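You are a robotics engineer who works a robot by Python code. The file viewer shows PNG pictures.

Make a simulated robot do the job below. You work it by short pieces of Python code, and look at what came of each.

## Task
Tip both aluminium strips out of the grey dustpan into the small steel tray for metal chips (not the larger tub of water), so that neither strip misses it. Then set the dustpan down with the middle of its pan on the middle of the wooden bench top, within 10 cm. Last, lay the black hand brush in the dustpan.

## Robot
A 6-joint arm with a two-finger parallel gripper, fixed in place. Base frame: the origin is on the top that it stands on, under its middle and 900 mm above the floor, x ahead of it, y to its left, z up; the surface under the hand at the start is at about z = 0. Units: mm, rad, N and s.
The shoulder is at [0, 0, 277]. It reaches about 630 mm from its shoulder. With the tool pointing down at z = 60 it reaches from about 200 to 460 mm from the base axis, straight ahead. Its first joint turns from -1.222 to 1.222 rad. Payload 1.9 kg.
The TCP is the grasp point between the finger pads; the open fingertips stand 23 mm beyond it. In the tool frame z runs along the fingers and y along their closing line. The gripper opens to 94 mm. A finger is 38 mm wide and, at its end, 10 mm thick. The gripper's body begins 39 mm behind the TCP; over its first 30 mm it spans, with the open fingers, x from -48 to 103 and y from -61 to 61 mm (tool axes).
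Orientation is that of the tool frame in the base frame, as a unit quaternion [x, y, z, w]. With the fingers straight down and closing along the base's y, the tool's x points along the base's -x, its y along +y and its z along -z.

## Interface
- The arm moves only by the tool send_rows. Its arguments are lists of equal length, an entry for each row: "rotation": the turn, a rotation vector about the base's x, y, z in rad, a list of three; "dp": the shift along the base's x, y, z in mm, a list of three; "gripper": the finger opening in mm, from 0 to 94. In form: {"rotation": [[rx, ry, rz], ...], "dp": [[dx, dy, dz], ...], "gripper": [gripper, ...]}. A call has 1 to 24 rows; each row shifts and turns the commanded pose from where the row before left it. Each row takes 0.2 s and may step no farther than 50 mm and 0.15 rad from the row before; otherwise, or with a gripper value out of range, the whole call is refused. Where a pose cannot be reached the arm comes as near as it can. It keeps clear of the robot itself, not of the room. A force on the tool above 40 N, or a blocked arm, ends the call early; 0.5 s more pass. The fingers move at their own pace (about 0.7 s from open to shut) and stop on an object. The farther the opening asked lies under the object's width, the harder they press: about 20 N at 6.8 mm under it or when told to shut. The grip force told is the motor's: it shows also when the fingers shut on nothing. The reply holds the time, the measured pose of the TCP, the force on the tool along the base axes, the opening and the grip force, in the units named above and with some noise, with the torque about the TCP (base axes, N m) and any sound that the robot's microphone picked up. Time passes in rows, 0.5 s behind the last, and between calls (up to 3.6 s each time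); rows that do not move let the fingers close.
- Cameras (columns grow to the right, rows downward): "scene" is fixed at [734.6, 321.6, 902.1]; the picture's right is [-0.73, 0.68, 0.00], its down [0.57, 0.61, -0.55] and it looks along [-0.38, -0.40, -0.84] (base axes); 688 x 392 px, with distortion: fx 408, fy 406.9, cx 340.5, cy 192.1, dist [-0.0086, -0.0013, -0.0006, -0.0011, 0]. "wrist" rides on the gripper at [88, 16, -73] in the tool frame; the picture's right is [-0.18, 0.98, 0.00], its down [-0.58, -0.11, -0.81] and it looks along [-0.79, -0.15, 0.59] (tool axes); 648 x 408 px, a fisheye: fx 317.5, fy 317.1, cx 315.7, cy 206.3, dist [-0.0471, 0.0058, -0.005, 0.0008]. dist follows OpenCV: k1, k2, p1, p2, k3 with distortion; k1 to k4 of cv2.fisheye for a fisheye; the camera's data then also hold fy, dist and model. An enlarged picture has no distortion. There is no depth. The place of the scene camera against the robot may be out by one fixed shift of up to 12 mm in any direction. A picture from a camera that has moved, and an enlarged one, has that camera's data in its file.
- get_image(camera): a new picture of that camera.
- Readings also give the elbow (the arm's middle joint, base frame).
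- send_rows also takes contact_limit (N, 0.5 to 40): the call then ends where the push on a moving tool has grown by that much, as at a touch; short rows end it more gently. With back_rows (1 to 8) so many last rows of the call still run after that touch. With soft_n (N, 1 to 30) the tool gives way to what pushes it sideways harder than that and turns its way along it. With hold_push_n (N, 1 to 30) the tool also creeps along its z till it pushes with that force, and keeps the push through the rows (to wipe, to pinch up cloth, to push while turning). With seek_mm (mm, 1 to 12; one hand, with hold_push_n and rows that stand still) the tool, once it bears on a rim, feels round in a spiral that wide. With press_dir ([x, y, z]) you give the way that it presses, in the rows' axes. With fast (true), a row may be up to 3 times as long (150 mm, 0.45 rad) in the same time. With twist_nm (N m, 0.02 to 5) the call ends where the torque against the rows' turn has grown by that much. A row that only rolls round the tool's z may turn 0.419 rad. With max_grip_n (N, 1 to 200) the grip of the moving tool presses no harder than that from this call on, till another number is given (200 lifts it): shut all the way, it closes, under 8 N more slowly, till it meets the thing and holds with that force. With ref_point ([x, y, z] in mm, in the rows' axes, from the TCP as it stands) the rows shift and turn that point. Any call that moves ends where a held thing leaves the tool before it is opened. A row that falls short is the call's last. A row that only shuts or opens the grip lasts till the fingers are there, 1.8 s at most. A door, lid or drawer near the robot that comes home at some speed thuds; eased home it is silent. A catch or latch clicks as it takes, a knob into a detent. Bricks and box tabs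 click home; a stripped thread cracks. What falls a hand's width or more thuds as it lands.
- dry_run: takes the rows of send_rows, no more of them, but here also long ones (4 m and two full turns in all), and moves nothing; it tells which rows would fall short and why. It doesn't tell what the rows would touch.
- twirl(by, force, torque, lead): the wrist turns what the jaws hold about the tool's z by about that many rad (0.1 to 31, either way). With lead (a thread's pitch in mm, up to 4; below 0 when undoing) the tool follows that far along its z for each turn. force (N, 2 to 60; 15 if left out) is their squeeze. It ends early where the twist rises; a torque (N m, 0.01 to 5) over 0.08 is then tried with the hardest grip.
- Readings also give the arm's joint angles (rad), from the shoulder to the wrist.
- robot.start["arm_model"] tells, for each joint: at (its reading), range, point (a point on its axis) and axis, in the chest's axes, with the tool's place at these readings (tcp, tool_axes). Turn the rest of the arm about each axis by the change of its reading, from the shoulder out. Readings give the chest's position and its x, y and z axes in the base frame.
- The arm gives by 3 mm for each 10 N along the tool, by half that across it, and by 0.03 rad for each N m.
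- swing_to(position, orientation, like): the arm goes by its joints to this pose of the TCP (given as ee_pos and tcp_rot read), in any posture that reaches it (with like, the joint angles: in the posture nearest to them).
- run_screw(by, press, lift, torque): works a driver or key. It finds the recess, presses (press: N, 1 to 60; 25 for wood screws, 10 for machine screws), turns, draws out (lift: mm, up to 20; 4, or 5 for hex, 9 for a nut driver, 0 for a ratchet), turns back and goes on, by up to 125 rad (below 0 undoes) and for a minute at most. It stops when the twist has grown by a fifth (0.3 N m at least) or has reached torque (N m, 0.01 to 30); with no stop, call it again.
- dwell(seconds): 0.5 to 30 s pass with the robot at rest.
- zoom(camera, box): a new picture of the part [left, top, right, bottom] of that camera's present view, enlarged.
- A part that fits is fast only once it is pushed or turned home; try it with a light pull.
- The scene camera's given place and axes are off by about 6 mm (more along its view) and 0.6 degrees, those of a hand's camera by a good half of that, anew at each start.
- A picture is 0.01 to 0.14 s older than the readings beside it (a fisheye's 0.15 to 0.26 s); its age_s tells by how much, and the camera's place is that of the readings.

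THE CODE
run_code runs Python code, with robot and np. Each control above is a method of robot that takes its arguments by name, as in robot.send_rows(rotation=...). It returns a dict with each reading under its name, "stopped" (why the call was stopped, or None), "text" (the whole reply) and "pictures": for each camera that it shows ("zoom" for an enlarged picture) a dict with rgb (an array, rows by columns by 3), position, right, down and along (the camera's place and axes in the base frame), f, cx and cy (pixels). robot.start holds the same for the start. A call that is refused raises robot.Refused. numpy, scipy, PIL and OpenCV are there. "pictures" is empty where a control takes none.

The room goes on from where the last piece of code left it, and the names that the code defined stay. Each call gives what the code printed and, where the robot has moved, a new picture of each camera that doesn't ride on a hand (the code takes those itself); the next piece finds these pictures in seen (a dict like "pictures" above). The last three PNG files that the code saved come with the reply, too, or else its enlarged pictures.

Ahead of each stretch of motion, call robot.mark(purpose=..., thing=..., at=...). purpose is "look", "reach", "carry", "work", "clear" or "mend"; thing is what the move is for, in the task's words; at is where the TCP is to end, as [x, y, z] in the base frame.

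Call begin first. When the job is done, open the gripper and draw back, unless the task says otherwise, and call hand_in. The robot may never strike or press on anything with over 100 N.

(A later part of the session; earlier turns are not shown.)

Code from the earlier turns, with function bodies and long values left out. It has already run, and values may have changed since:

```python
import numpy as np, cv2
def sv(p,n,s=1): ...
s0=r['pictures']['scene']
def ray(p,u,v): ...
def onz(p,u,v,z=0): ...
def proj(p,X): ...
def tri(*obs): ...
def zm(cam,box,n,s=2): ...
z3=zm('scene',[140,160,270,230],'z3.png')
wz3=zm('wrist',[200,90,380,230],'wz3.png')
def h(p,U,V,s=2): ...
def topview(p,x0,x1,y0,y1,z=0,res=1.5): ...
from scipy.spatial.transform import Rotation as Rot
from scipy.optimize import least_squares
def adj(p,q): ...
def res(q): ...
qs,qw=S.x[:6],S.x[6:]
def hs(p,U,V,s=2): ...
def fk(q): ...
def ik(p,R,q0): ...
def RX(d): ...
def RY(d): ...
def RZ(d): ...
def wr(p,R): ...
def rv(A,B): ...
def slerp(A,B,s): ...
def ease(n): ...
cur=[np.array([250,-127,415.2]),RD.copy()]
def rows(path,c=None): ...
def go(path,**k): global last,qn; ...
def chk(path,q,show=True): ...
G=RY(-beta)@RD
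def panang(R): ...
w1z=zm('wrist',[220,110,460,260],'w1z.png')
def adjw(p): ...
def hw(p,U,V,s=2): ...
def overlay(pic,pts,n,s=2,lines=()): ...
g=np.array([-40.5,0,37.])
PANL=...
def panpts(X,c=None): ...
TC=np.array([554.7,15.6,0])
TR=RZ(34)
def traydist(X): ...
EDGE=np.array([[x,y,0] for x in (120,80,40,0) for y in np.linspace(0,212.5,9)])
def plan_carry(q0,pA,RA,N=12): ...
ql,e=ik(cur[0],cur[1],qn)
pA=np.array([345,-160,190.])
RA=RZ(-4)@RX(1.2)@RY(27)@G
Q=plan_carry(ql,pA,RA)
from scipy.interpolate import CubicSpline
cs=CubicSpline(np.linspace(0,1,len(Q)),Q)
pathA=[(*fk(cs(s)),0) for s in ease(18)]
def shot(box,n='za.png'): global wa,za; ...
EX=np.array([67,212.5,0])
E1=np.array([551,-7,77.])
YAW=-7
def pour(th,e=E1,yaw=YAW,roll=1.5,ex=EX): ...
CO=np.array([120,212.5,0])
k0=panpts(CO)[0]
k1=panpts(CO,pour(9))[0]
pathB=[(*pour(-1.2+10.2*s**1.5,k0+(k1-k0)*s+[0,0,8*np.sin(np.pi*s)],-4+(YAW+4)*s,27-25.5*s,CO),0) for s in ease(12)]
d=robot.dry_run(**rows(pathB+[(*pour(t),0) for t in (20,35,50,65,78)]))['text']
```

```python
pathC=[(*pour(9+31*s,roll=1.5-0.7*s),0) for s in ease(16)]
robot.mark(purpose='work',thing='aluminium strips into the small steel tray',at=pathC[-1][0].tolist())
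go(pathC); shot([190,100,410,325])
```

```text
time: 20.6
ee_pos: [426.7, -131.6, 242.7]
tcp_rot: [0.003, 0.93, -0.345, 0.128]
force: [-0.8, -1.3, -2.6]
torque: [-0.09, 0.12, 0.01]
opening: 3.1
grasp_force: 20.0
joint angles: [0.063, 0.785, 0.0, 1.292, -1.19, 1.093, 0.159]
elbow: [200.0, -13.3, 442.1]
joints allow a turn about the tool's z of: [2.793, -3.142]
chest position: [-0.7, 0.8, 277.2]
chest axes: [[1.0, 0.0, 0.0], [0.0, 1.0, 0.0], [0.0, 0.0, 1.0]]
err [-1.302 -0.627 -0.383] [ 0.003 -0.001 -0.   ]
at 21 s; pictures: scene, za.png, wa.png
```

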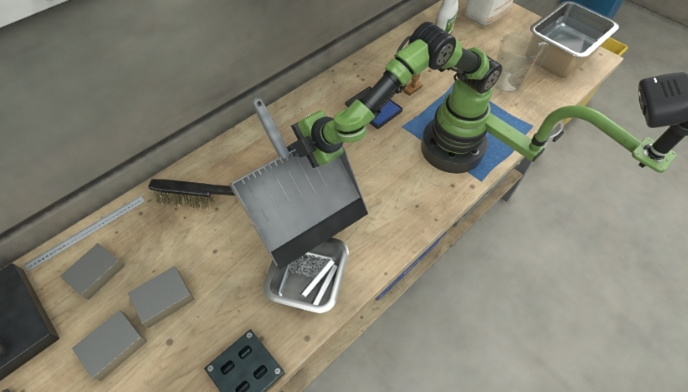

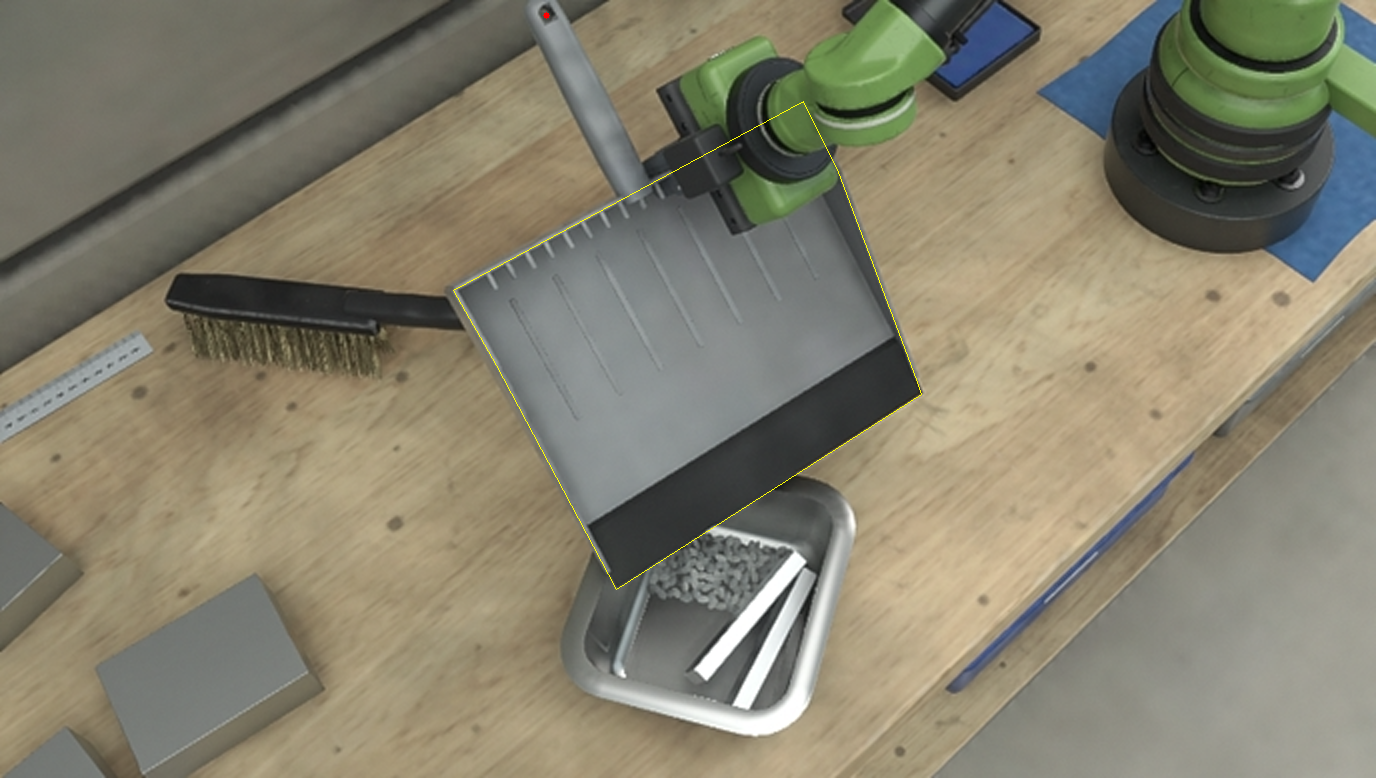

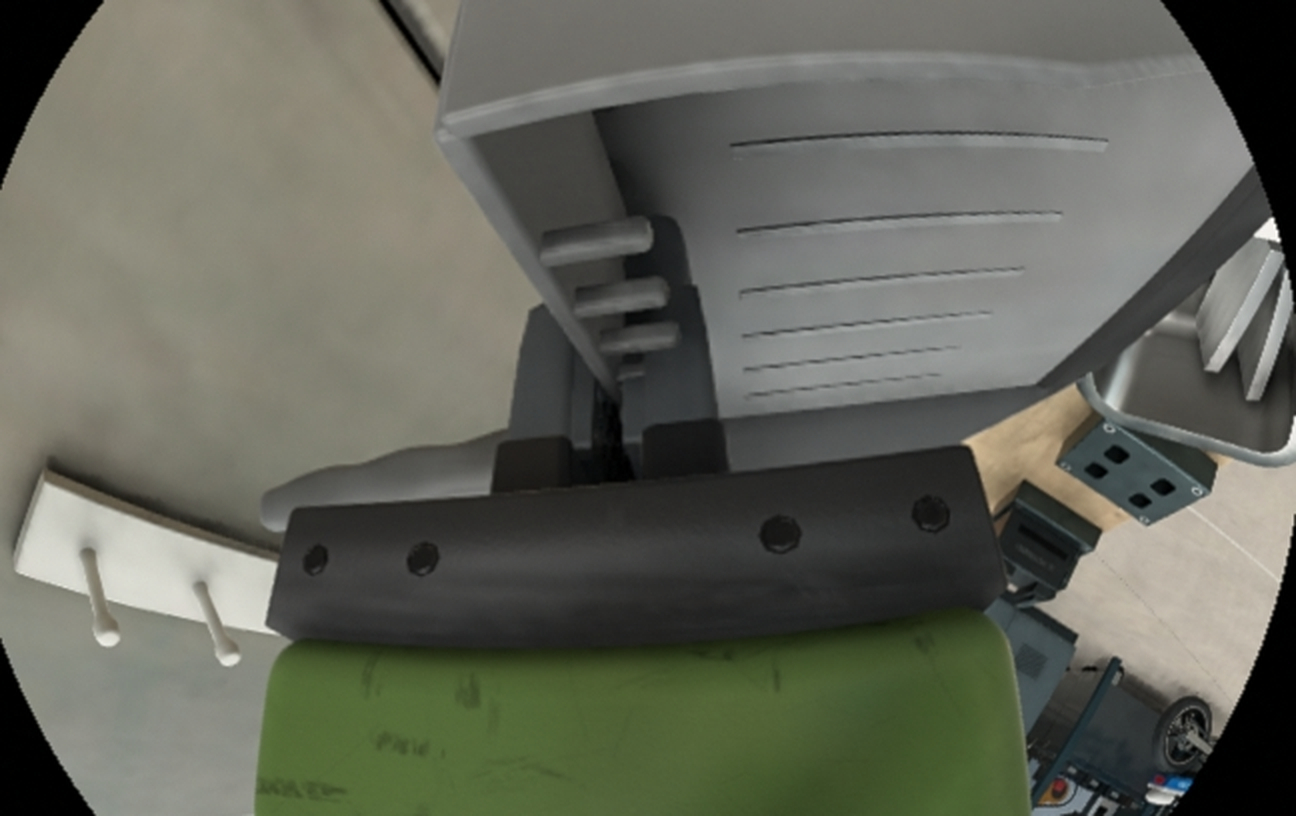

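```python
print('head top corners',[onz(*hs(z3,*u),62).round(1) for u in [(122,221),(88,297),(735,372),(762,274)]])
print('tri',tri(hs(z3,762,274),hw(wz3,440,712),hw(w1z,172,285)),tri(hs(z3,88,297),hw(wz3,276,989)))
print('bristle feet',[onz(*hs(z3,*u),0).round(1) for u in [(180,483),(750,543),(790,464)]],onz(*hw(wz3,420,585)))
print('tail',onz(*hs(z3,1248,358),68),onz(*hw(wz3,717,515),68))
print('handle edges',[onz(*hs(z3,*u),65).round(1) for u in [(1100,302),(1100,400),(970,291),(965,395),(830,280),(825,384)]])
print('ink',[onz(*hs(s0,*u),10).round() for u in [(691,206),(755,252),(804,215)]])
BH=np.array([523.1,-225.2,0]); BAZ=-49.9; ub=RZ(BAZ)@[1,0,0]
def Rtool(az,pitch):  # camera on top
    z=RZ(az)@RY(pitch)@[1,0,0]; x=RZ(az)@RY(pitch)@[0,0,1]; return np.stack([x,np.cross(z,x),z],1)
for s in (0,4,8,12):
    for mis in (0,3,6):
        p=BH+ub*s+[0,0,67];print(s,mis,min((round(wr(p,Rtool(BAZ+mis,pt)),1),pt) for pt in range(15,35)))
pb=BH+ub*7+[0,0,67];Rb=Rtool(BAZ+4,22)
qb,e=ik(pb,Rb,[.3,1.5,.5,-1.5,.6,-1.9]);print(qb,e)
for M,yaw,phi in (([270,-178,0],-15,-70),([255,-178,0],8,-118),([255,-178,0],20,-108)):
    Rp=RZ(yaw);p=np.array(M)+Rp@(g-[0,98,0])
    q=chk([(cur[0]+(p-cur[0])*s,slerp(cur[1],Rp@G,s),0) for s in np.linspace(0,1,15)],qn,False)
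    pt=np.array(M)-RZ(phi)@[130,0,0]+[0,0,70]
    print(p,q,'brush',pt,chk([(pb+(pt-pb)*s,slerp(Rb,Rtool(phi,22),s),0) for s in np.linspace(0,1,15)],qb,False))
zt=zm('scene',[250,230,370,320],'zt.png')
```

```text
head top corners [array([ 684.7, -432. ,   62. ]), array([ 701.4, -417.7,   62. ]), array([ 601.5, -295.8,   62. ]), array([ 581.6, -315.1,   62. ])]
tri (array([ 580.527, -316.79 ,   57.667]), [1.3, 1.5, 0.9]) (array([ 701.16 , -421.087,   57.492]), [0.4, 0.4])
bristle feet [array([ 709.3, -407. ,    0. ]), array([ 616.2, -296.9,    0. ]), array([ 596.5, -309.5,    0. ])] [ 578.8  -329.54    0.  ]
tail [ 513.402 -213.755   68.   ] [ 511.863 -214.385   68.   ]
handle edges [array([ 528.6, -252. ,   65. ]), array([ 544.5, -229.6,   65. ]), array([ 549.1, -275.4,   65. ]), array([ 566.6, -252. ,   65. ]), array([ 571.4, -300.4,   65. ]), array([ 588.5, -276.6,   65. ])]
ink [array([ 106., -334.,   10.]), array([ 102., -202.,   10.]), array([  -6., -204.,   10.])]
0 0 (np.float64(460.9), 22)
0 3 (np.float64(456.6), 22)
0 6 (np.float64(452.8), 21)
4 0 (np.float64(464.0), 21)
4 3 (np.float64(459.7), 22)
4 6 (np.float64(455.9), 21)
8 0 (np.float64(467.1), 21)
8 3 (np.float64(462.9), 21)
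8 6 (np.float64(459.1), 20)
12 0 (np.float64(470.2), 21)
12 3 (np.float64(466.0), 21)
12 6 (np.float64(462.3), 20)
[ 0.277  1.723  0.395 -1.924  0.572 -1.27 ] 7.042084230178533e-13
[ 205.516 -262.179   37.   ] [ 1.019  1.025  1.945 -1.192 -0.274  0.593] brush [225.537 -55.84   70.   ] [-0.479  1.28   2.276 -2.008  1.382  0.057]
[ 228.533 -280.683   37.   ] [ 1.026  1.093  1.672  0.806  0.447 -2.14 ] brush [316.031 -63.217  70.   ] [-0.187  1.452  1.074 -1.447  1.953 -1.105]
[ 250.46  -283.942   37.   ] [ 0.988  1.145  1.502  0.537  0.603 -2.101] brush [295.172 -54.363  70.   ] [-0.264  1.346  1.41  -1.42   1.697 -0.841]
at 21 s; pictures: zt.png
```

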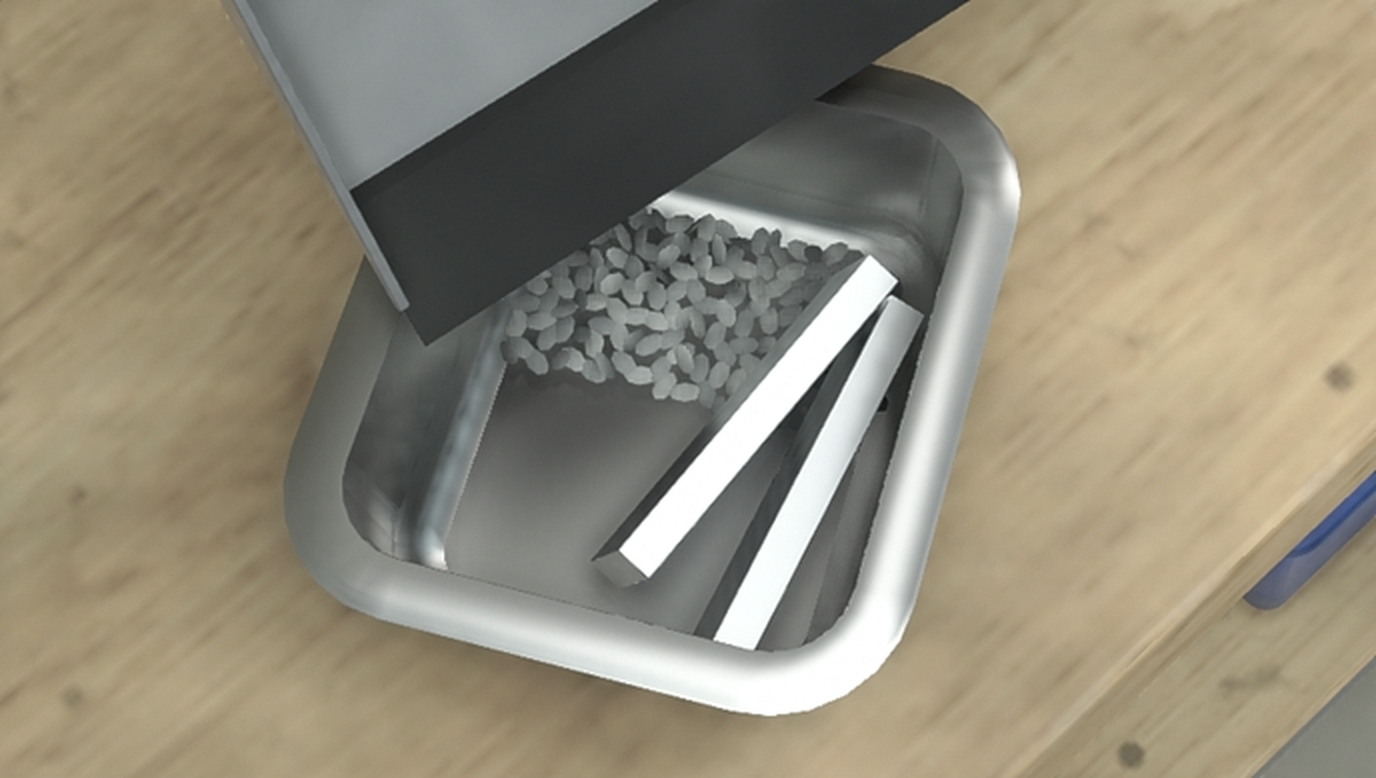

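```python
MP=np.array([258,-178,0.]); PYAW=20; Rp=RZ(PYAW); pd=MP+Rp@(g-[0,100,0])+[0,0,-0.4]; Rd=Rp@G
def sm(t,a=0,b=1):
    t=np.clip((t-a)/(b-a),0,1); return 0.5-0.5*np.cos(np.pi*t)
c0,C0_=cur[0].copy(),cur[1].copy(); N=20; pathD=[]
for t in np.arange(1,N+1)/N:
    p=c0+(pd-c0)*sm(t,0,.8); p[2]=c0[2]+(pd[2]+2-c0[2])*sm(t,.08,1)
    pathD.append((p,slerp(C0_,Rd,sm(t,0,.75)),0))
pathD.append((pd,Rd,0))
ALL=np.array([[x,y,0] for x in np.linspace(-120,120,13) for y in np.linspace(0,212.5,12)]+[[0,-y,32+y*.1] for y in range(0,130,15)])
BR=np.array([BH+ub*s+[0,0,65] for s in range(-10,260,10)])
q=qn
for p,R,_ in pathD:
    X=panpts(ALL,(p,R));q,e=ik(p,R,q)
    print(p.round(),q.round(2),round(e,1),'tray',traydist(X).min().round(),'brush',(np.linalg.norm(X[:,None]-BR,axis=2).min()-13).round(),'low',X[:,2].min().round(1))
print(robot.dry_run(**rows(pathD))['text'])
```

```text
[ 426. -132.  243.] [ 0.07  0.78  1.3  -1.18  1.08  0.15] 0.0 tray 11.0 brush 133.0 low 77.2
[ 421. -137.  243.] [ 0.09  0.76  1.34 -1.15  1.03  0.14] 0.0 tray 13.0 brush 131.0 low 79.4
[ 413. -144.  240.] [ 0.13  0.72  1.4  -1.1   0.95  0.13] 0.0 tray 15.0 brush 128.0 low 80.9
[ 403. -154.  235.] [ 0.18  0.68  1.48 -1.03  0.84  0.1 ] 0.0 tray 16.0 brush 120.0 low 81.5
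[ 389. -165.  226.] [ 0.25  0.65  1.56 -0.93  0.72  0.03] 0.0 tray 16.0 brush 111.0 low 81.6
[ 374. -179.  216.] [ 0.33  0.63  1.64 -0.78  0.59 -0.1 ] 0.0 tray 15.0 brush 99.0 low 81.4
[ 358. -193.  203.] [ 0.42  0.63  1.69 -0.56  0.48 -0.34] 0.0 tray 15.0 brush 85.0 low 80.9
[ 341. -208.  188.] [ 0.53  0.64  1.73 -0.26  0.42 -0.69] 0.0 tray 14.0 brush 71.0 low 80.1
[ 324. -224.  172.] [ 0.63  0.68  1.74  0.05  0.42 -1.1 ] 0.0 tray 19.0 brush 61.0 low 78.7
[ 308. -238.  155.] [ 0.72  0.73  1.72  0.26  0.47 -1.43] 0.0 tray 41.0 brush 59.0 low 76.3
[ 293. -251.  137.] [ 0.8   0.79  1.69  0.36  0.54 -1.66] 0.0 tray 65.0 brush 63.0 low 72.5
[ 280. -263.  120.] [ 0.87  0.86  1.64  0.4   0.61 -1.81] 0.0 tray 86.0 brush 72.0 low 66.7
[ 269. -273.  103.] [ 0.92  0.93  1.59  0.41  0.66 -1.91] 0.0 tray 104.0 brush 83.0 low 58.9
[ 261. -280.   88.] [ 0.96  0.99  1.55  0.42  0.68 -1.97] 0.0 tray 117.0 brush 93.0 low 48.8
[ 256. -284.   74.] [ 0.98  1.04  1.52  0.43  0.68 -2.01] 0.0 tray 124.0 brush 101.0 low 36.6
[ 254. -286.   62.] [ 0.98  1.08  1.51  0.46  0.66 -2.04] 0.0 tray 126.0 brush 107.0 low 24.5
[ 254. -286.   52.] [ 0.98  1.11  1.5   0.48  0.64 -2.05] 0.0 tray 126.0 brush 110.0 low 14.7
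[ 254. -286.   45.] [ 0.98  1.13  1.49  0.5   0.63 -2.07] 0.0 tray 126.0 brush 113.0 low 7.5
[ 254. -286.   40.] [ 0.98  1.14  1.48  0.51  0.62 -2.07] 0.0 tray 126.0 brush 115.0 low 3.1
[ 254. -286.   39.] [ 0.98  1.15  1.48  0.51  0.62 -2.08] 0.0 tray 126.0 brush 116.0 low 1.6
[ 254. -286.   37.] [ 0.98  1.15  1.47  0.52  0.62 -2.08] 0.0 tray 126.0 brush 117.0 low -0.4
every row is in reach
at 21 s; pictures: scene
```

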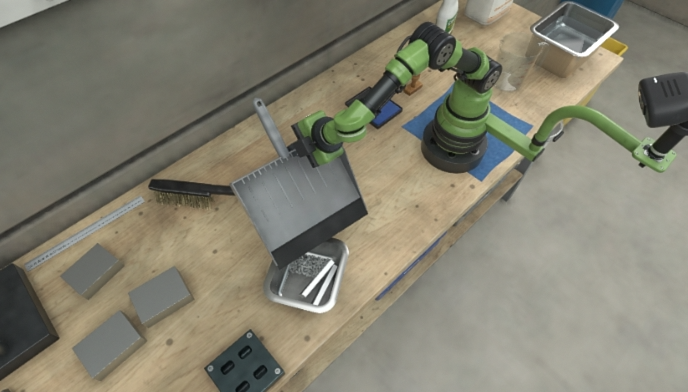

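```python
N=21; pathD=[]
for t in np.arange(1,N+1)/N:
    p=c0+(pd-c0)*sm(t,0,.8); p[2]=c0[2]+(pd[2]+1.5-c0[2])*sm(t,.17,1)
    pathD.append((p,slerp(C0_,Rd,sm(t,0,.75)),0))
pathD.append((pd,Rd,0))
print([int(traydist(panpts(ALL,(p,R))).min()) for p,R,_ in pathD])
robot.mark(purpose='carry',thing='grey dustpan',at=pd.tolist())
go(pathD); shot([230,90,450,260])
```

```text
[11, 13, 17, 22, 26, 29, 32, 32, 32, 41, 58, 77, 94, 109, 119, 125, 126, 126, 126, 126, 126, 126]
time: 26.1
ee_pos: [252.3, -287.3, 37.4]
tcp_rot: [-0.169, 0.971, 0.028, 0.165]
force: [0.0, 2.0, 1.7]
torque: [0.12, -0.21, 0.03]
opening: 3.1
grasp_force: 20.4
joint angles: [0.99, 1.152, 0.0, 1.48, 0.531, 0.616, -2.093]
elbow: [135.1, -202.4, 358.1]
joints allow a turn about the tool's z of: [5.061, -0.873]
chest position: [-0.7, 0.8, 277.2]
chest axes: [[1.0, 0.0, 0.0], [0.0, 1.0, 0.0], [0.0, 0.0, 1.0]]
err [-1.844 -1.479  0.8  ] [ 0.    -0.005 -0.005]
at 27 s; pictures: scene, za.png, wa.png
```

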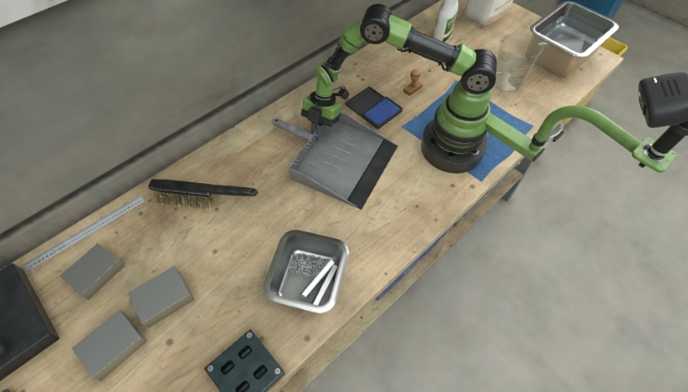

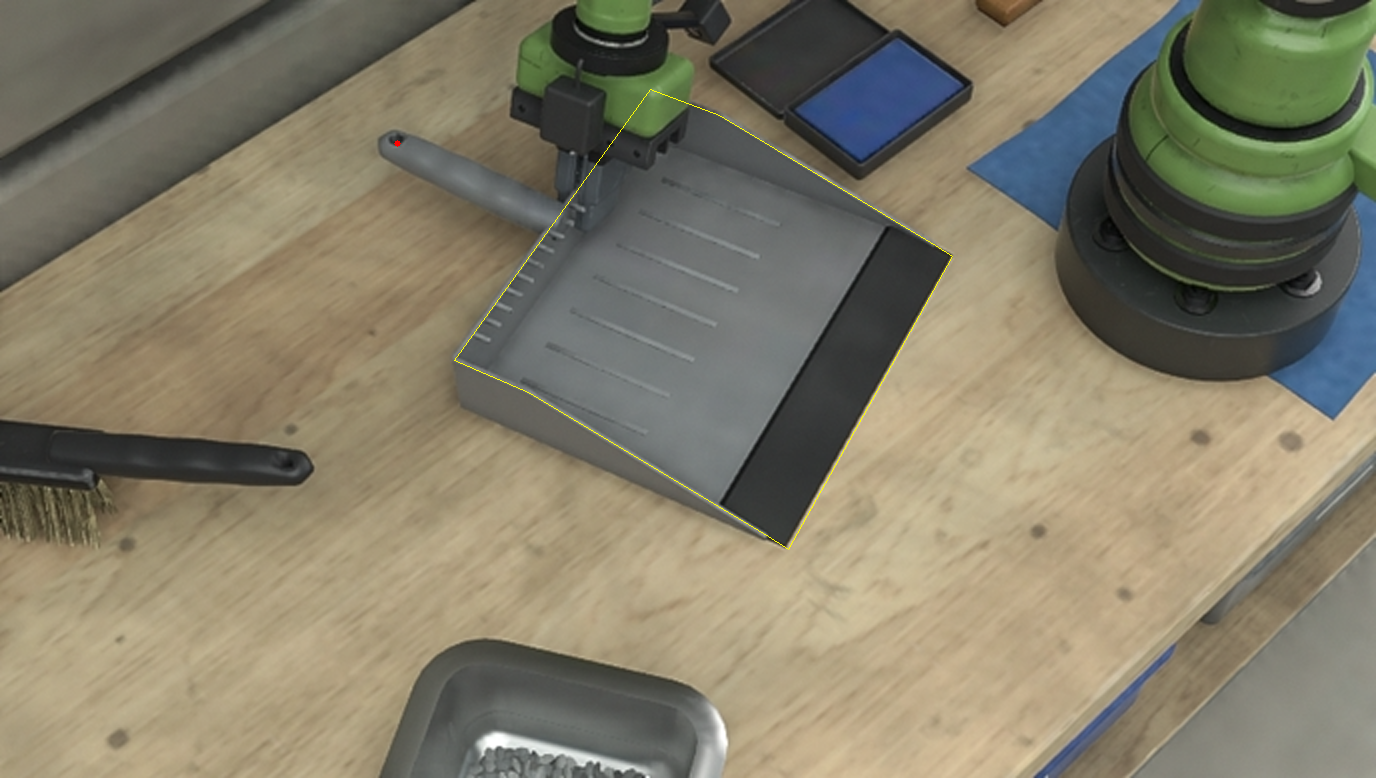

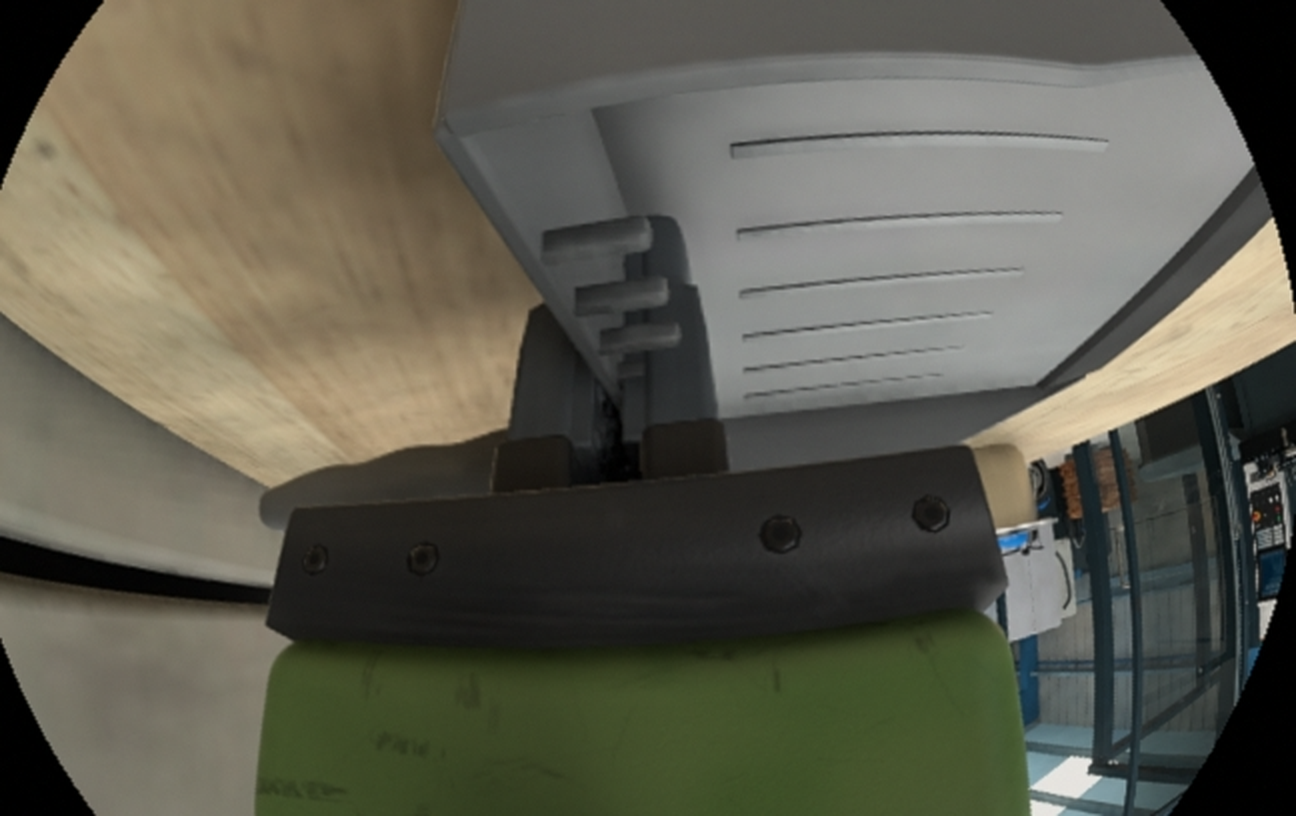

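```python
panpose=(cur[0].copy()+[0,0,.4],cur[1].copy())
pb=BH+ub*7+[0,0,66];Rb=Rtool(BAZ+4.5,21.5)
qb,e=ik(pb,Rb,qb);print(qb,wr(pb,Rb))
pbp=pb-55*Rtool(BAZ,24)[:,2]; qbp,e=ik(pbp,Rb,qb+[0,-.3,.7,0,0,0]);print(pbp,qbp,e)
pup=pd+[-3,-1,58]; qu,e=ik(pup,Rd,qn)
HP=np.array([[a,b,23] for a in(-19,19) for b in(-38,38)]+[[-48,b,z] for b in(-20,20) for z in (-39,-90)]+[[a,b,z] for a in(-30,30) for b in(-55,55) for z in(-39,-95)]+[[103,16,-66],[115,16,-90]])
N=24; pathE=[]
ss=np.cumsum(np.minimum(1,np.minimum(np.arange(1,N+1),np.arange(N,0,-1))/3.)); ss/=ss[-1]
for s in ss:
    q=qu+(qbp-qu)*s; p,R=fk(q); pathE.append((p,R,36+24*s)); X=p+HP@R.T
    print(p.round(),R[:,2].round(2),q.round(2),'low',X[:,2].min().round(),'tray',traydist(X).min().round(),'brush',(np.linalg.norm(X[:,None]-BR,axis=2).min()-13).round())
rr=rows(pathE,(pup,Rd));print(np.linalg.norm(rr['rotation'],axis=1).max(),np.linalg.norm(rr['rotation'],axis=1).sum(),np.linalg.norm(rv(Rd,Rb)))
print(robot.dry_run(**rows([(pup,Rd,36)]+pathE[1::2]+[(pb,Rb,60),(pb+[0,0,40],Rb,0)]))['text'])
```

```text
[ 0.279  1.722  0.409 -1.975  0.57  -1.222] 460.4654997072403
[ 495.245 -192.121   88.371] [ 0.208  1.386  1.139 -2.479  0.845 -0.723] 4.824019156163098e-13
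[ 251. -285.   92.] [ 0.28  0.11 -0.95] [ 0.98  0.98  1.54  0.34  0.73 -1.98] low 64.0 tray 299.0 brush 234.0
[ 250. -281.   87.] [ 0.23  0.11 -0.97] [ 0.96  0.99  1.52  0.25  0.73 -1.94] low 59.0 tray 300.0 brush 232.0
[ 250. -277.   80.] [ 0.15  0.1  -0.98] [ 0.92  1.01  1.51  0.12  0.74 -1.88] low 53.0 tray 294.0 brush 225.0
[ 249. -275.   73.] [ 0.08  0.08 -0.99] [ 0.88  1.03  1.49 -0.01  0.74 -1.82] low 48.0 tray 289.0 brush 219.0
[ 249. -274.   68.] [ 0.01  0.04 -1.  ] [ 0.85  1.05  1.47 -0.14  0.75 -1.76] low 44.0 tray 284.0 brush 214.0
[ 250. -275.   64.] [-0.05 -0.01 -1.  ] [ 0.81  1.07  1.45 -0.27  0.76 -1.71] low 39.0 tray 278.0 brush 209.0
[ 252. -277.   60.] [-0.1  -0.07 -0.99] [ 0.78  1.09  1.43 -0.4   0.76 -1.65] low 34.0 tray 273.0 brush 201.0
[ 256. -280.   58.] [-0.14 -0.14 -0.98] [ 0.74  1.1   1.41 -0.53  0.77 -1.59] low 30.0 tray 267.0 brush 193.0
[ 262. -283.   56.] [-0.17 -0.21 -0.96] [ 0.71  1.12  1.4  -0.66  0.77 -1.53] low 28.0 tray 257.0 brush 185.0
[ 269. -286.   55.] [-0.18 -0.29 -0.94] [ 0.67  1.14  1.38 -0.79  0.78 -1.47] low 26.0 tray 248.0 brush 174.0
[ 279. -290.   55.] [-0.18 -0.37 -0.91] [ 0.64  1.16  1.36 -0.92  0.78 -1.42] low 26.0 tray 238.0 brush 162.0
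[ 290. -293.   56.] [-0.17 -0.45 -0.88] [ 0.6   1.18  1.34 -1.05  0.79 -1.36] low 27.0 tray 227.0 brush 151.0
[ 303. -295.   58.] [-0.14 -0.53 -0.84] [ 0.56  1.2   1.32 -1.18  0.79 -1.3 ] low 28.0 tray 213.0 brush 139.0
[ 319. -295.   60.] [-0.1 -0.6 -0.8] [ 0.53  1.22  1.3  -1.31  0.8  -1.24] low 30.0 tray 199.0 brush 128.0
[ 336. -294.   63.] [-0.04 -0.66 -0.75] [ 0.49  1.24  1.29 -1.44  0.8  -1.19] low 33.0 tray 184.0 brush 114.0
[ 354. -291.   66.] [ 0.03 -0.71 -0.7 ] [ 0.46  1.25  1.27 -1.57  0.81 -1.13] low 36.0 tray 168.0 brush 99.0
[ 374. -285.   69.] [ 0.1  -0.75 -0.65] [ 0.42  1.27  1.25 -1.7   0.81 -1.07] low 40.0 tray 151.0 brush 83.0
[ 394. -277.   73.] [ 0.19 -0.77 -0.6 ] [ 0.39  1.29  1.23 -1.83  0.82 -1.01] low 43.0 tray 134.0 brush 67.0
[ 415. -266.   77.] [ 0.28 -0.78 -0.55] [ 0.35  1.31  1.21 -1.96  0.82 -0.95] low 47.0 tray 117.0 brush 55.0
[ 436. -252.   80.] [ 0.37 -0.78 -0.5 ] [ 0.31  1.33  1.19 -2.09  0.83 -0.9 ] low 52.0 tray 99.0 brush 38.0
[ 457. -235.   83.] [ 0.47 -0.76 -0.46] [ 0.28  1.35  1.18 -2.22  0.83 -0.84] low 55.0 tray 82.0 brush 11.0
[ 477. -215.   86.] [ 0.56 -0.72 -0.41] [ 0.24  1.37  1.16 -2.35  0.84 -0.78] low 58.0 tray 66.0 brush 4.0
[ 489. -200.   88.] [ 0.62 -0.68 -0.38] [ 0.22  1.38  1.14 -2.44  0.84 -0.74] low 58.0 tray 49.0 brush 22.0
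[ 495. -192.   88.] [ 0.65 -0.66 -0.37] [ 0.21  1.39  1.14 -2.48  0.84 -0.72] low 58.0 tray 41.0 brush 27.0
0.12362389194715048 2.5449303707543756 2.339786139075246
every row is in reach
at 27 s; pictures: scene
```

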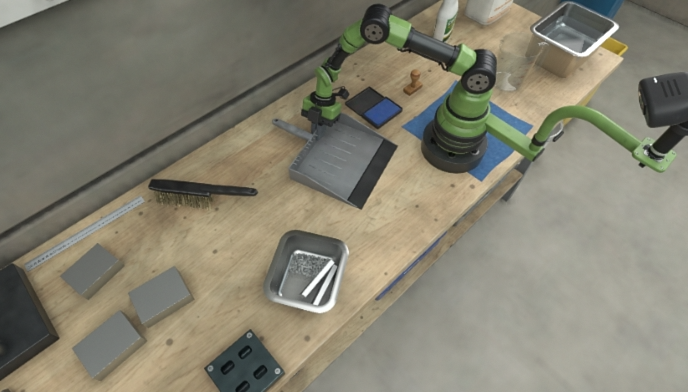

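```python
def bez(Ps,s):
    Ps=[np.array(p,float) for p in Ps]
    while len(Ps)>1: Ps=[a+(b-a)*s for a,b in zip(Ps,Ps[1:])]
    return Ps[0]
N=20
ss=np.cumsum(np.minimum(1,np.minimum(np.arange(1,N+1),np.arange(N,0,-1))/3.)); ss/=ss[-1]
ctrl=[pup,pup+[25,15,55],pbp+[-75,30,50],pbp]
pathE=[(bez(ctrl,s),slerp(Rd,Rb,s),36+22*s) for s in ss]
q=qu
for p,R,_ in pathE:
    q,e=ik(p,R,q);X=p+HP@R.T
    print(p.round(),R[:,2].round(2),q.round(2),round(e,1),'low',X[:,2].min().round(),'tray',traydist(X).min().round(),'brush',(np.linalg.norm(X[:,None]-BR,axis=2).min()-13).round())
rr=rows(pathE,(pup,Rd));print(np.linalg.norm(rr['rotation'],axis=1).max())
print(robot.dry_run(**rows([(pup,Rd,36)]+pathE+[(pb,Rb,60),(pb+[0,0,40],Rb,0)]))['text'])
```

```text
[ 253. -286.   98.] [ 0.3   0.09 -0.95] [ 0.98  0.96  1.56  0.37  0.7  -1.99] 0.0 low 69.0 tray 299.0 brush 233.0
[ 256. -283.  103.] [ 0.28  0.05 -0.96] [ 0.95  0.92  1.59  0.34  0.64 -1.98] 0.0 low 73.0 tray 297.0 brush 228.0
[ 264. -279.  111.] [ 0.26 -0.02 -0.97] [ 0.89  0.88  1.64  0.28  0.55 -1.94] 0.0 low 79.0 tray 291.0 brush 218.0
[ 273. -273.  117.] [ 0.24 -0.09 -0.97] [ 0.84  0.85  1.68  0.19  0.46 -1.87] 0.0 low 84.0 tray 281.0 brush 206.0
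[ 283. -265.  122.] [ 0.23 -0.17 -0.96] [ 0.77  0.82  1.71  0.04  0.37 -1.73] 0.0 low 88.0 tray 269.0 brush 193.0
[ 296. -257.  126.] [ 0.23 -0.24 -0.94] [ 0.7   0.81  1.74 -0.2   0.31 -1.51] 0.0 low 91.0 tray 253.0 brush 179.0
[ 309. -249.  129.] [ 0.23 -0.31 -0.92] [ 0.63  0.81  1.75 -0.56  0.27 -1.18] 0.0 low 91.0 tray 236.0 brush 163.0
[ 323. -240.  130.] [ 0.24 -0.37 -0.9 ] [ 0.56  0.81  1.75 -0.97  0.28 -0.84] 0.0 low 91.0 tray 218.0 brush 147.0
[ 339. -231.  131.] [ 0.26 -0.43 -0.86] [ 0.49  0.83  1.75 -1.3   0.33 -0.59] 0.0 low 90.0 tray 200.0 brush 131.0
[ 354. -223.  131.] [ 0.28 -0.49 -0.82] [ 0.43  0.86  1.73 -1.53  0.4  -0.45] 0.0 low 89.0 tray 182.0 brush 115.0
[ 371. -214.  130.] [ 0.31 -0.54 -0.78] [ 0.37  0.89  1.7  -1.69  0.47 -0.39] 0.0 low 87.0 tray 164.0 brush 99.0
[ 387. -207.  127.] [ 0.34 -0.59 -0.73] [ 0.32  0.94  1.66 -1.82  0.55 -0.39] 0.0 low 85.0 tray 146.0 brush 85.0
[ 404. -200.  124.] [ 0.38 -0.63 -0.68] [ 0.27  0.99  1.61 -1.92  0.62 -0.41] 0.0 low 83.0 tray 128.0 brush 71.0
[ 421. -194.  120.] [ 0.42 -0.65 -0.63] [ 0.24  1.04  1.55 -2.01  0.69 -0.45] 0.0 low 80.0 tray 109.0 brush 59.0
[ 437. -190.  116.] [ 0.46 -0.67 -0.58] [ 0.21  1.1   1.48 -2.1   0.74 -0.5 ] 0.0 low 77.0 tray 91.0 brush 49.0
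[ 453. -188.  110.] [ 0.51 -0.68 -0.52] [ 0.2   1.17  1.41 -2.19  0.79 -0.56] 0.0 low 74.0 tray 74.0 brush 41.0
[ 468. -187.  104.] [ 0.55 -0.69 -0.47] [ 0.19  1.24  1.33 -2.28  0.82 -0.61] 0.0 low 70.0 tray 59.0 brush 36.0
[ 482. -188.   96.] [ 0.6  -0.68 -0.42] [ 0.19  1.31  1.24 -2.38  0.84 -0.67] 0.0 low 67.0 tray 46.0 brush 33.0
[ 491. -191.   91.] [ 0.64 -0.67 -0.38] [ 0.2   1.36  1.17 -2.45  0.85 -0.71] 0.0 low 61.0 tray 41.0 brush 31.0
[ 495. -192.   88.] [ 0.65 -0.66 -0.37] [ 0.21  1.39  1.14 -2.48  0.84 -0.72] 0.0 low 58.0 tray 41.0 brush 27.0
0.12998811883751393
every row is in reach
at 27 s; pictures: scene
```

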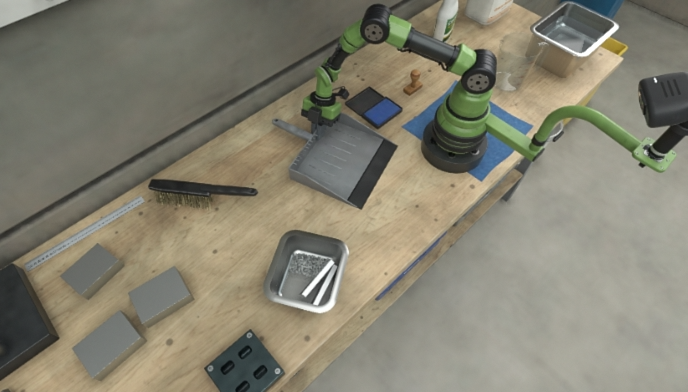

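```python
robot.mark(purpose='clear',thing='grey dustpan',at=pup.tolist())
go([(pd,Rd,34),(pd,Rd,34)]+[(pd+(pup-pd)*s,Rd,34) for s in ease(4)])
if not last['stopped']:
    robot.mark(purpose='reach',thing='black hand brush',at=pb.tolist())
    go(pathE)
zb=zm('scene',[140,120,340,250],'zb.png')
wb=robot.get_image(camera='wrist')['pictures']['wrist']
overlay(adjw(wb),[[523.1,-225.2,74.5],[608.7,-326.7,65]],'wb.png')
```

```text
time: 29.1
ee_pos: [250.0, -287.1, 93.3]
tcp_rot: [-0.173, 0.971, 0.026, 0.163]
force: [-0.1, 0.6, -1.4]
torque: [-0.02, 0.01, 0.0]
opening: 33.7
grasp_force: 0.0
joint angles: [0.995, 0.972, 0.0, 1.546, 0.384, 0.721, -2.0]
elbow: [120.4, -189.6, 402.2]
joints allow a turn about the tool's z of: [4.887, -0.873]
chest position: [-0.7, 0.8, 277.2]
chest axes: [[1.0, 0.0, 0.0], [0.0, 1.0, 0.0], [0.0, 0.0, 1.0]]
err [-1.144 -0.279 -1.3  ] [-0.006 -0.002  0.003]
time: 33.7
ee_pos: [493.0, -192.1, 87.1]
tcp_rot: [0.763, -0.319, 0.519, 0.218]
force: [0.3, 0.1, 0.6]
torque: [-0.05, -0.02, 0.01]
opening: 56.9
grasp_force: 0.0
joint angles: [0.209, 1.382, 0.0, 1.154, -2.494, 0.853, -0.712]
elbow: [254.2, -52.6, 302.6]
joints allow a turn about the tool's z of: [3.665, -2.269]
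chest position: [-0.7, 0.8, 277.2]
chest axes: [[1.0, 0.0, 0.0], [0.0, 1.0, 0.0], [0.0, 0.0, 1.0]]
err [-2.245  0.021 -1.271] [-0.001  0.001 -0.001]
at 34 s; pictures: scene, zb.png, wb.png
```

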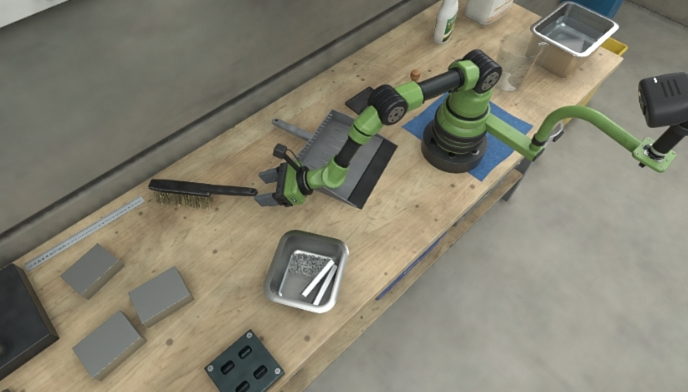

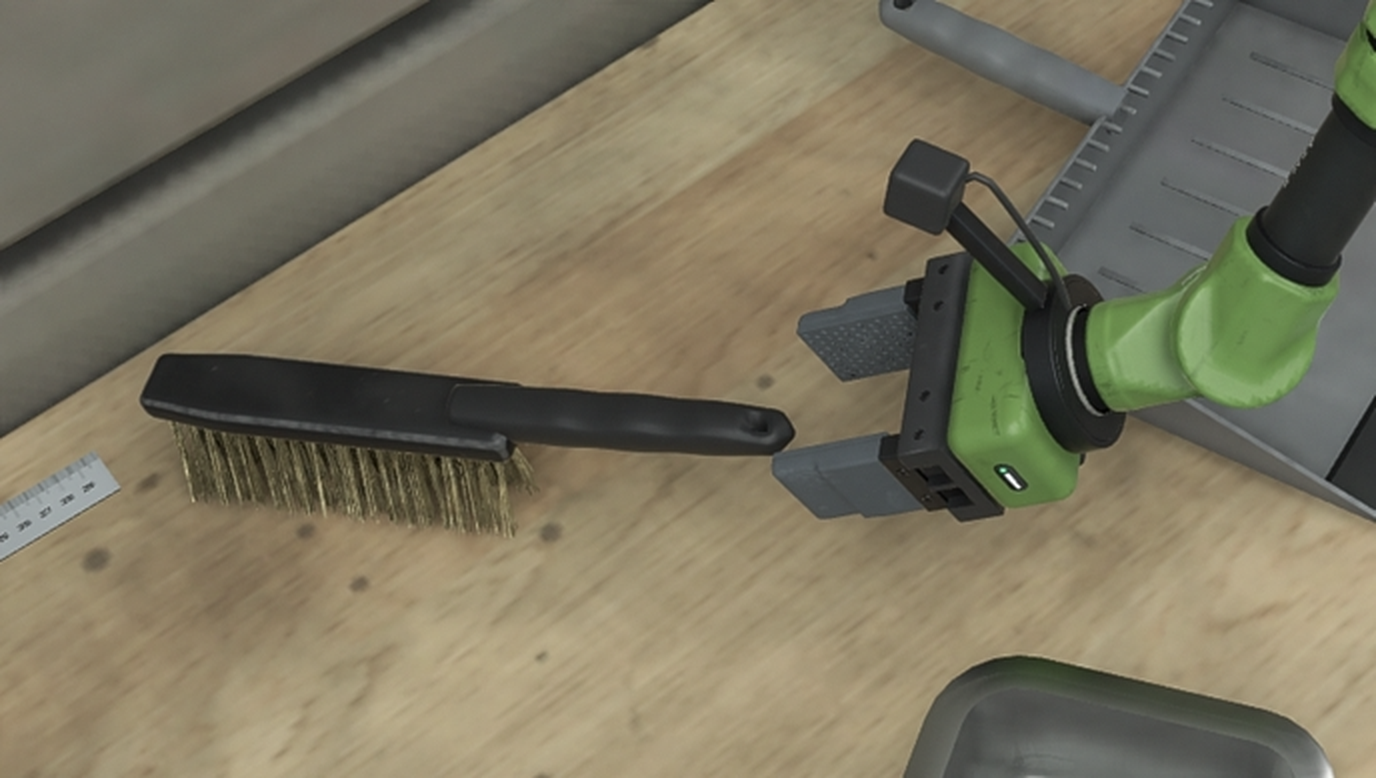

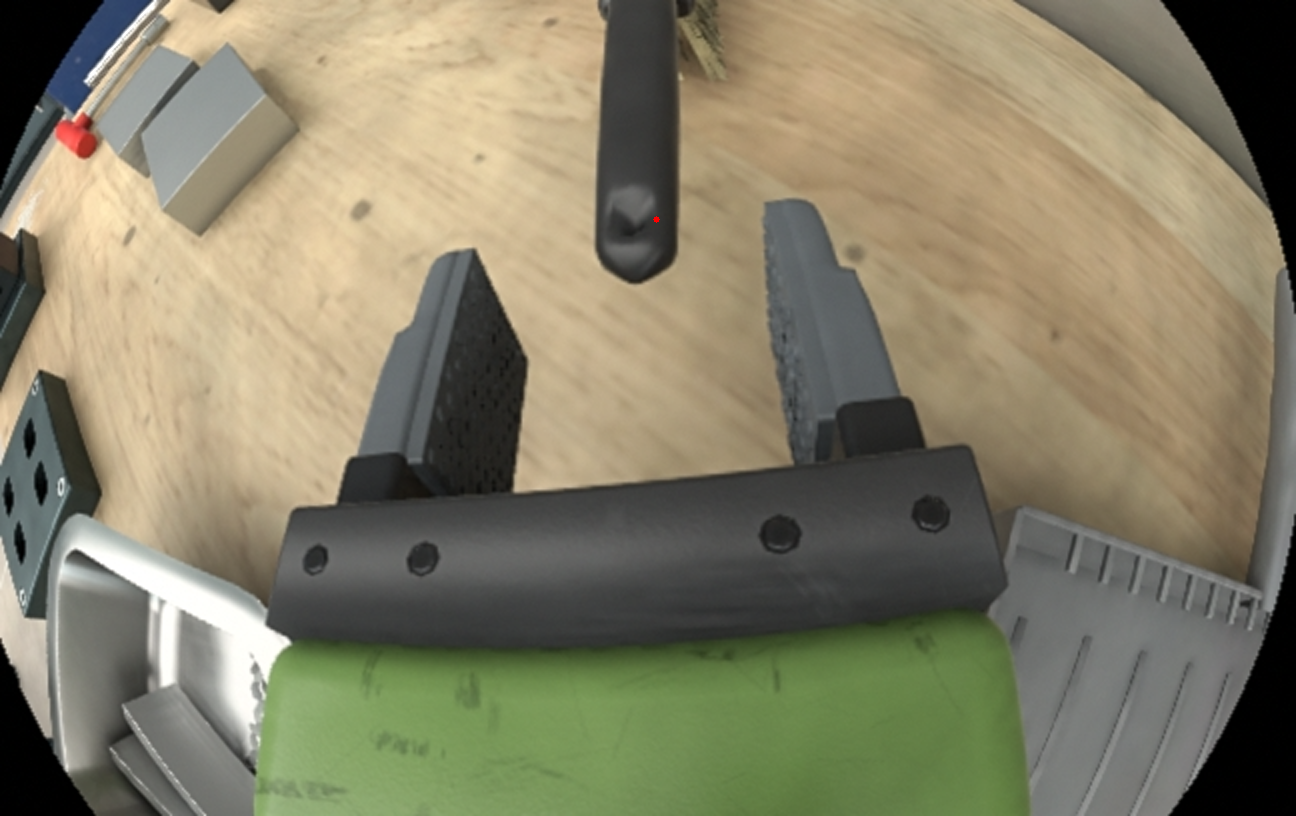

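```python
wbz=zm('wrist',[220,0,430,210],'wbz.png')
p=np.array(last['ee_pos']);R=Rot.from_quat(last['tcp_rot']).as_matrix()
print('cam in tool',(wb['position']-p)@R)
F=[p+R@[a,b,23] for a in(19,-19) for b in(-28.7,28.7)]
print('raw',proj(wb,F)*2+.5,'adj',proj(adjw(wb),F)*2+.5)
for nm,pic in (('raw',wb),('adj',adjw(wb))):
    print(nm)
    for a,b,z in [((596,230),(678,230),66),((598,150),(680,150),64),((603,60),(679,60),61),((634,283),(634,283),66)]:
        A=onz(*h(pic,*a),z);B=onz(*h(pic,*b),z);m=(A+B)/2;print(m,np.linalg.norm(A-B),(m-BH)@RZ(BAZ))
    print('knots',onz(*h(pic,360,209)),onz(*h(pic,855,253)))
overlay(adj(zb,qs),[cur[0]+cur[1]@[a,b,23] for a in(19,-19) for b in(-28.7,28.7)],'zb.png')
```

```text
cam in tool [ 89.049  15.14  -72.074]
raw [[478.474 253.022]
 [775.815 209.356]
 [534.559 373.981]
 [779.926 345.021]] adj [[494.64  257.408]
 [787.718 214.74 ]
 [548.449 375.913]
 [790.267 346.825]]
raw
[ 526.309 -224.283   66.   ] 20.104782246938107 [ 1.365  3.046 66.   ]
[ 543.548 -244.734   64.   ] 22.112832403261745 [28.113  3.059 64.   ]
[ 569.149 -275.009   61.   ] 23.668135612769458 [67.761  3.141 61.   ]
[ 517.328 -212.895   66.   ] 0.0 [-13.131   3.511  66.   ]
knots [ 675.048 -189.66     0.   ] [ 492.815 -287.635    0.   ]
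adj
[ 529.351 -223.362   66.   ] 20.52085877820397 [ 2.621  5.965 66.   ]
[ 546.795 -244.174   64.   ] 22.550563595169827 [29.776  5.903 64.   ]
[ 572.642 -274.91    61.   ] 24.10772249723136 [69.935  5.876 61.   ]
[ 520.243 -211.747   66.   ] 0.0 [-12.131   6.48   66.   ]
knots [ 680.22  -187.963    0.   ] [ 494.841 -286.531    0.   ]
at 34 s; pictures: wbz.png, zb.png
```

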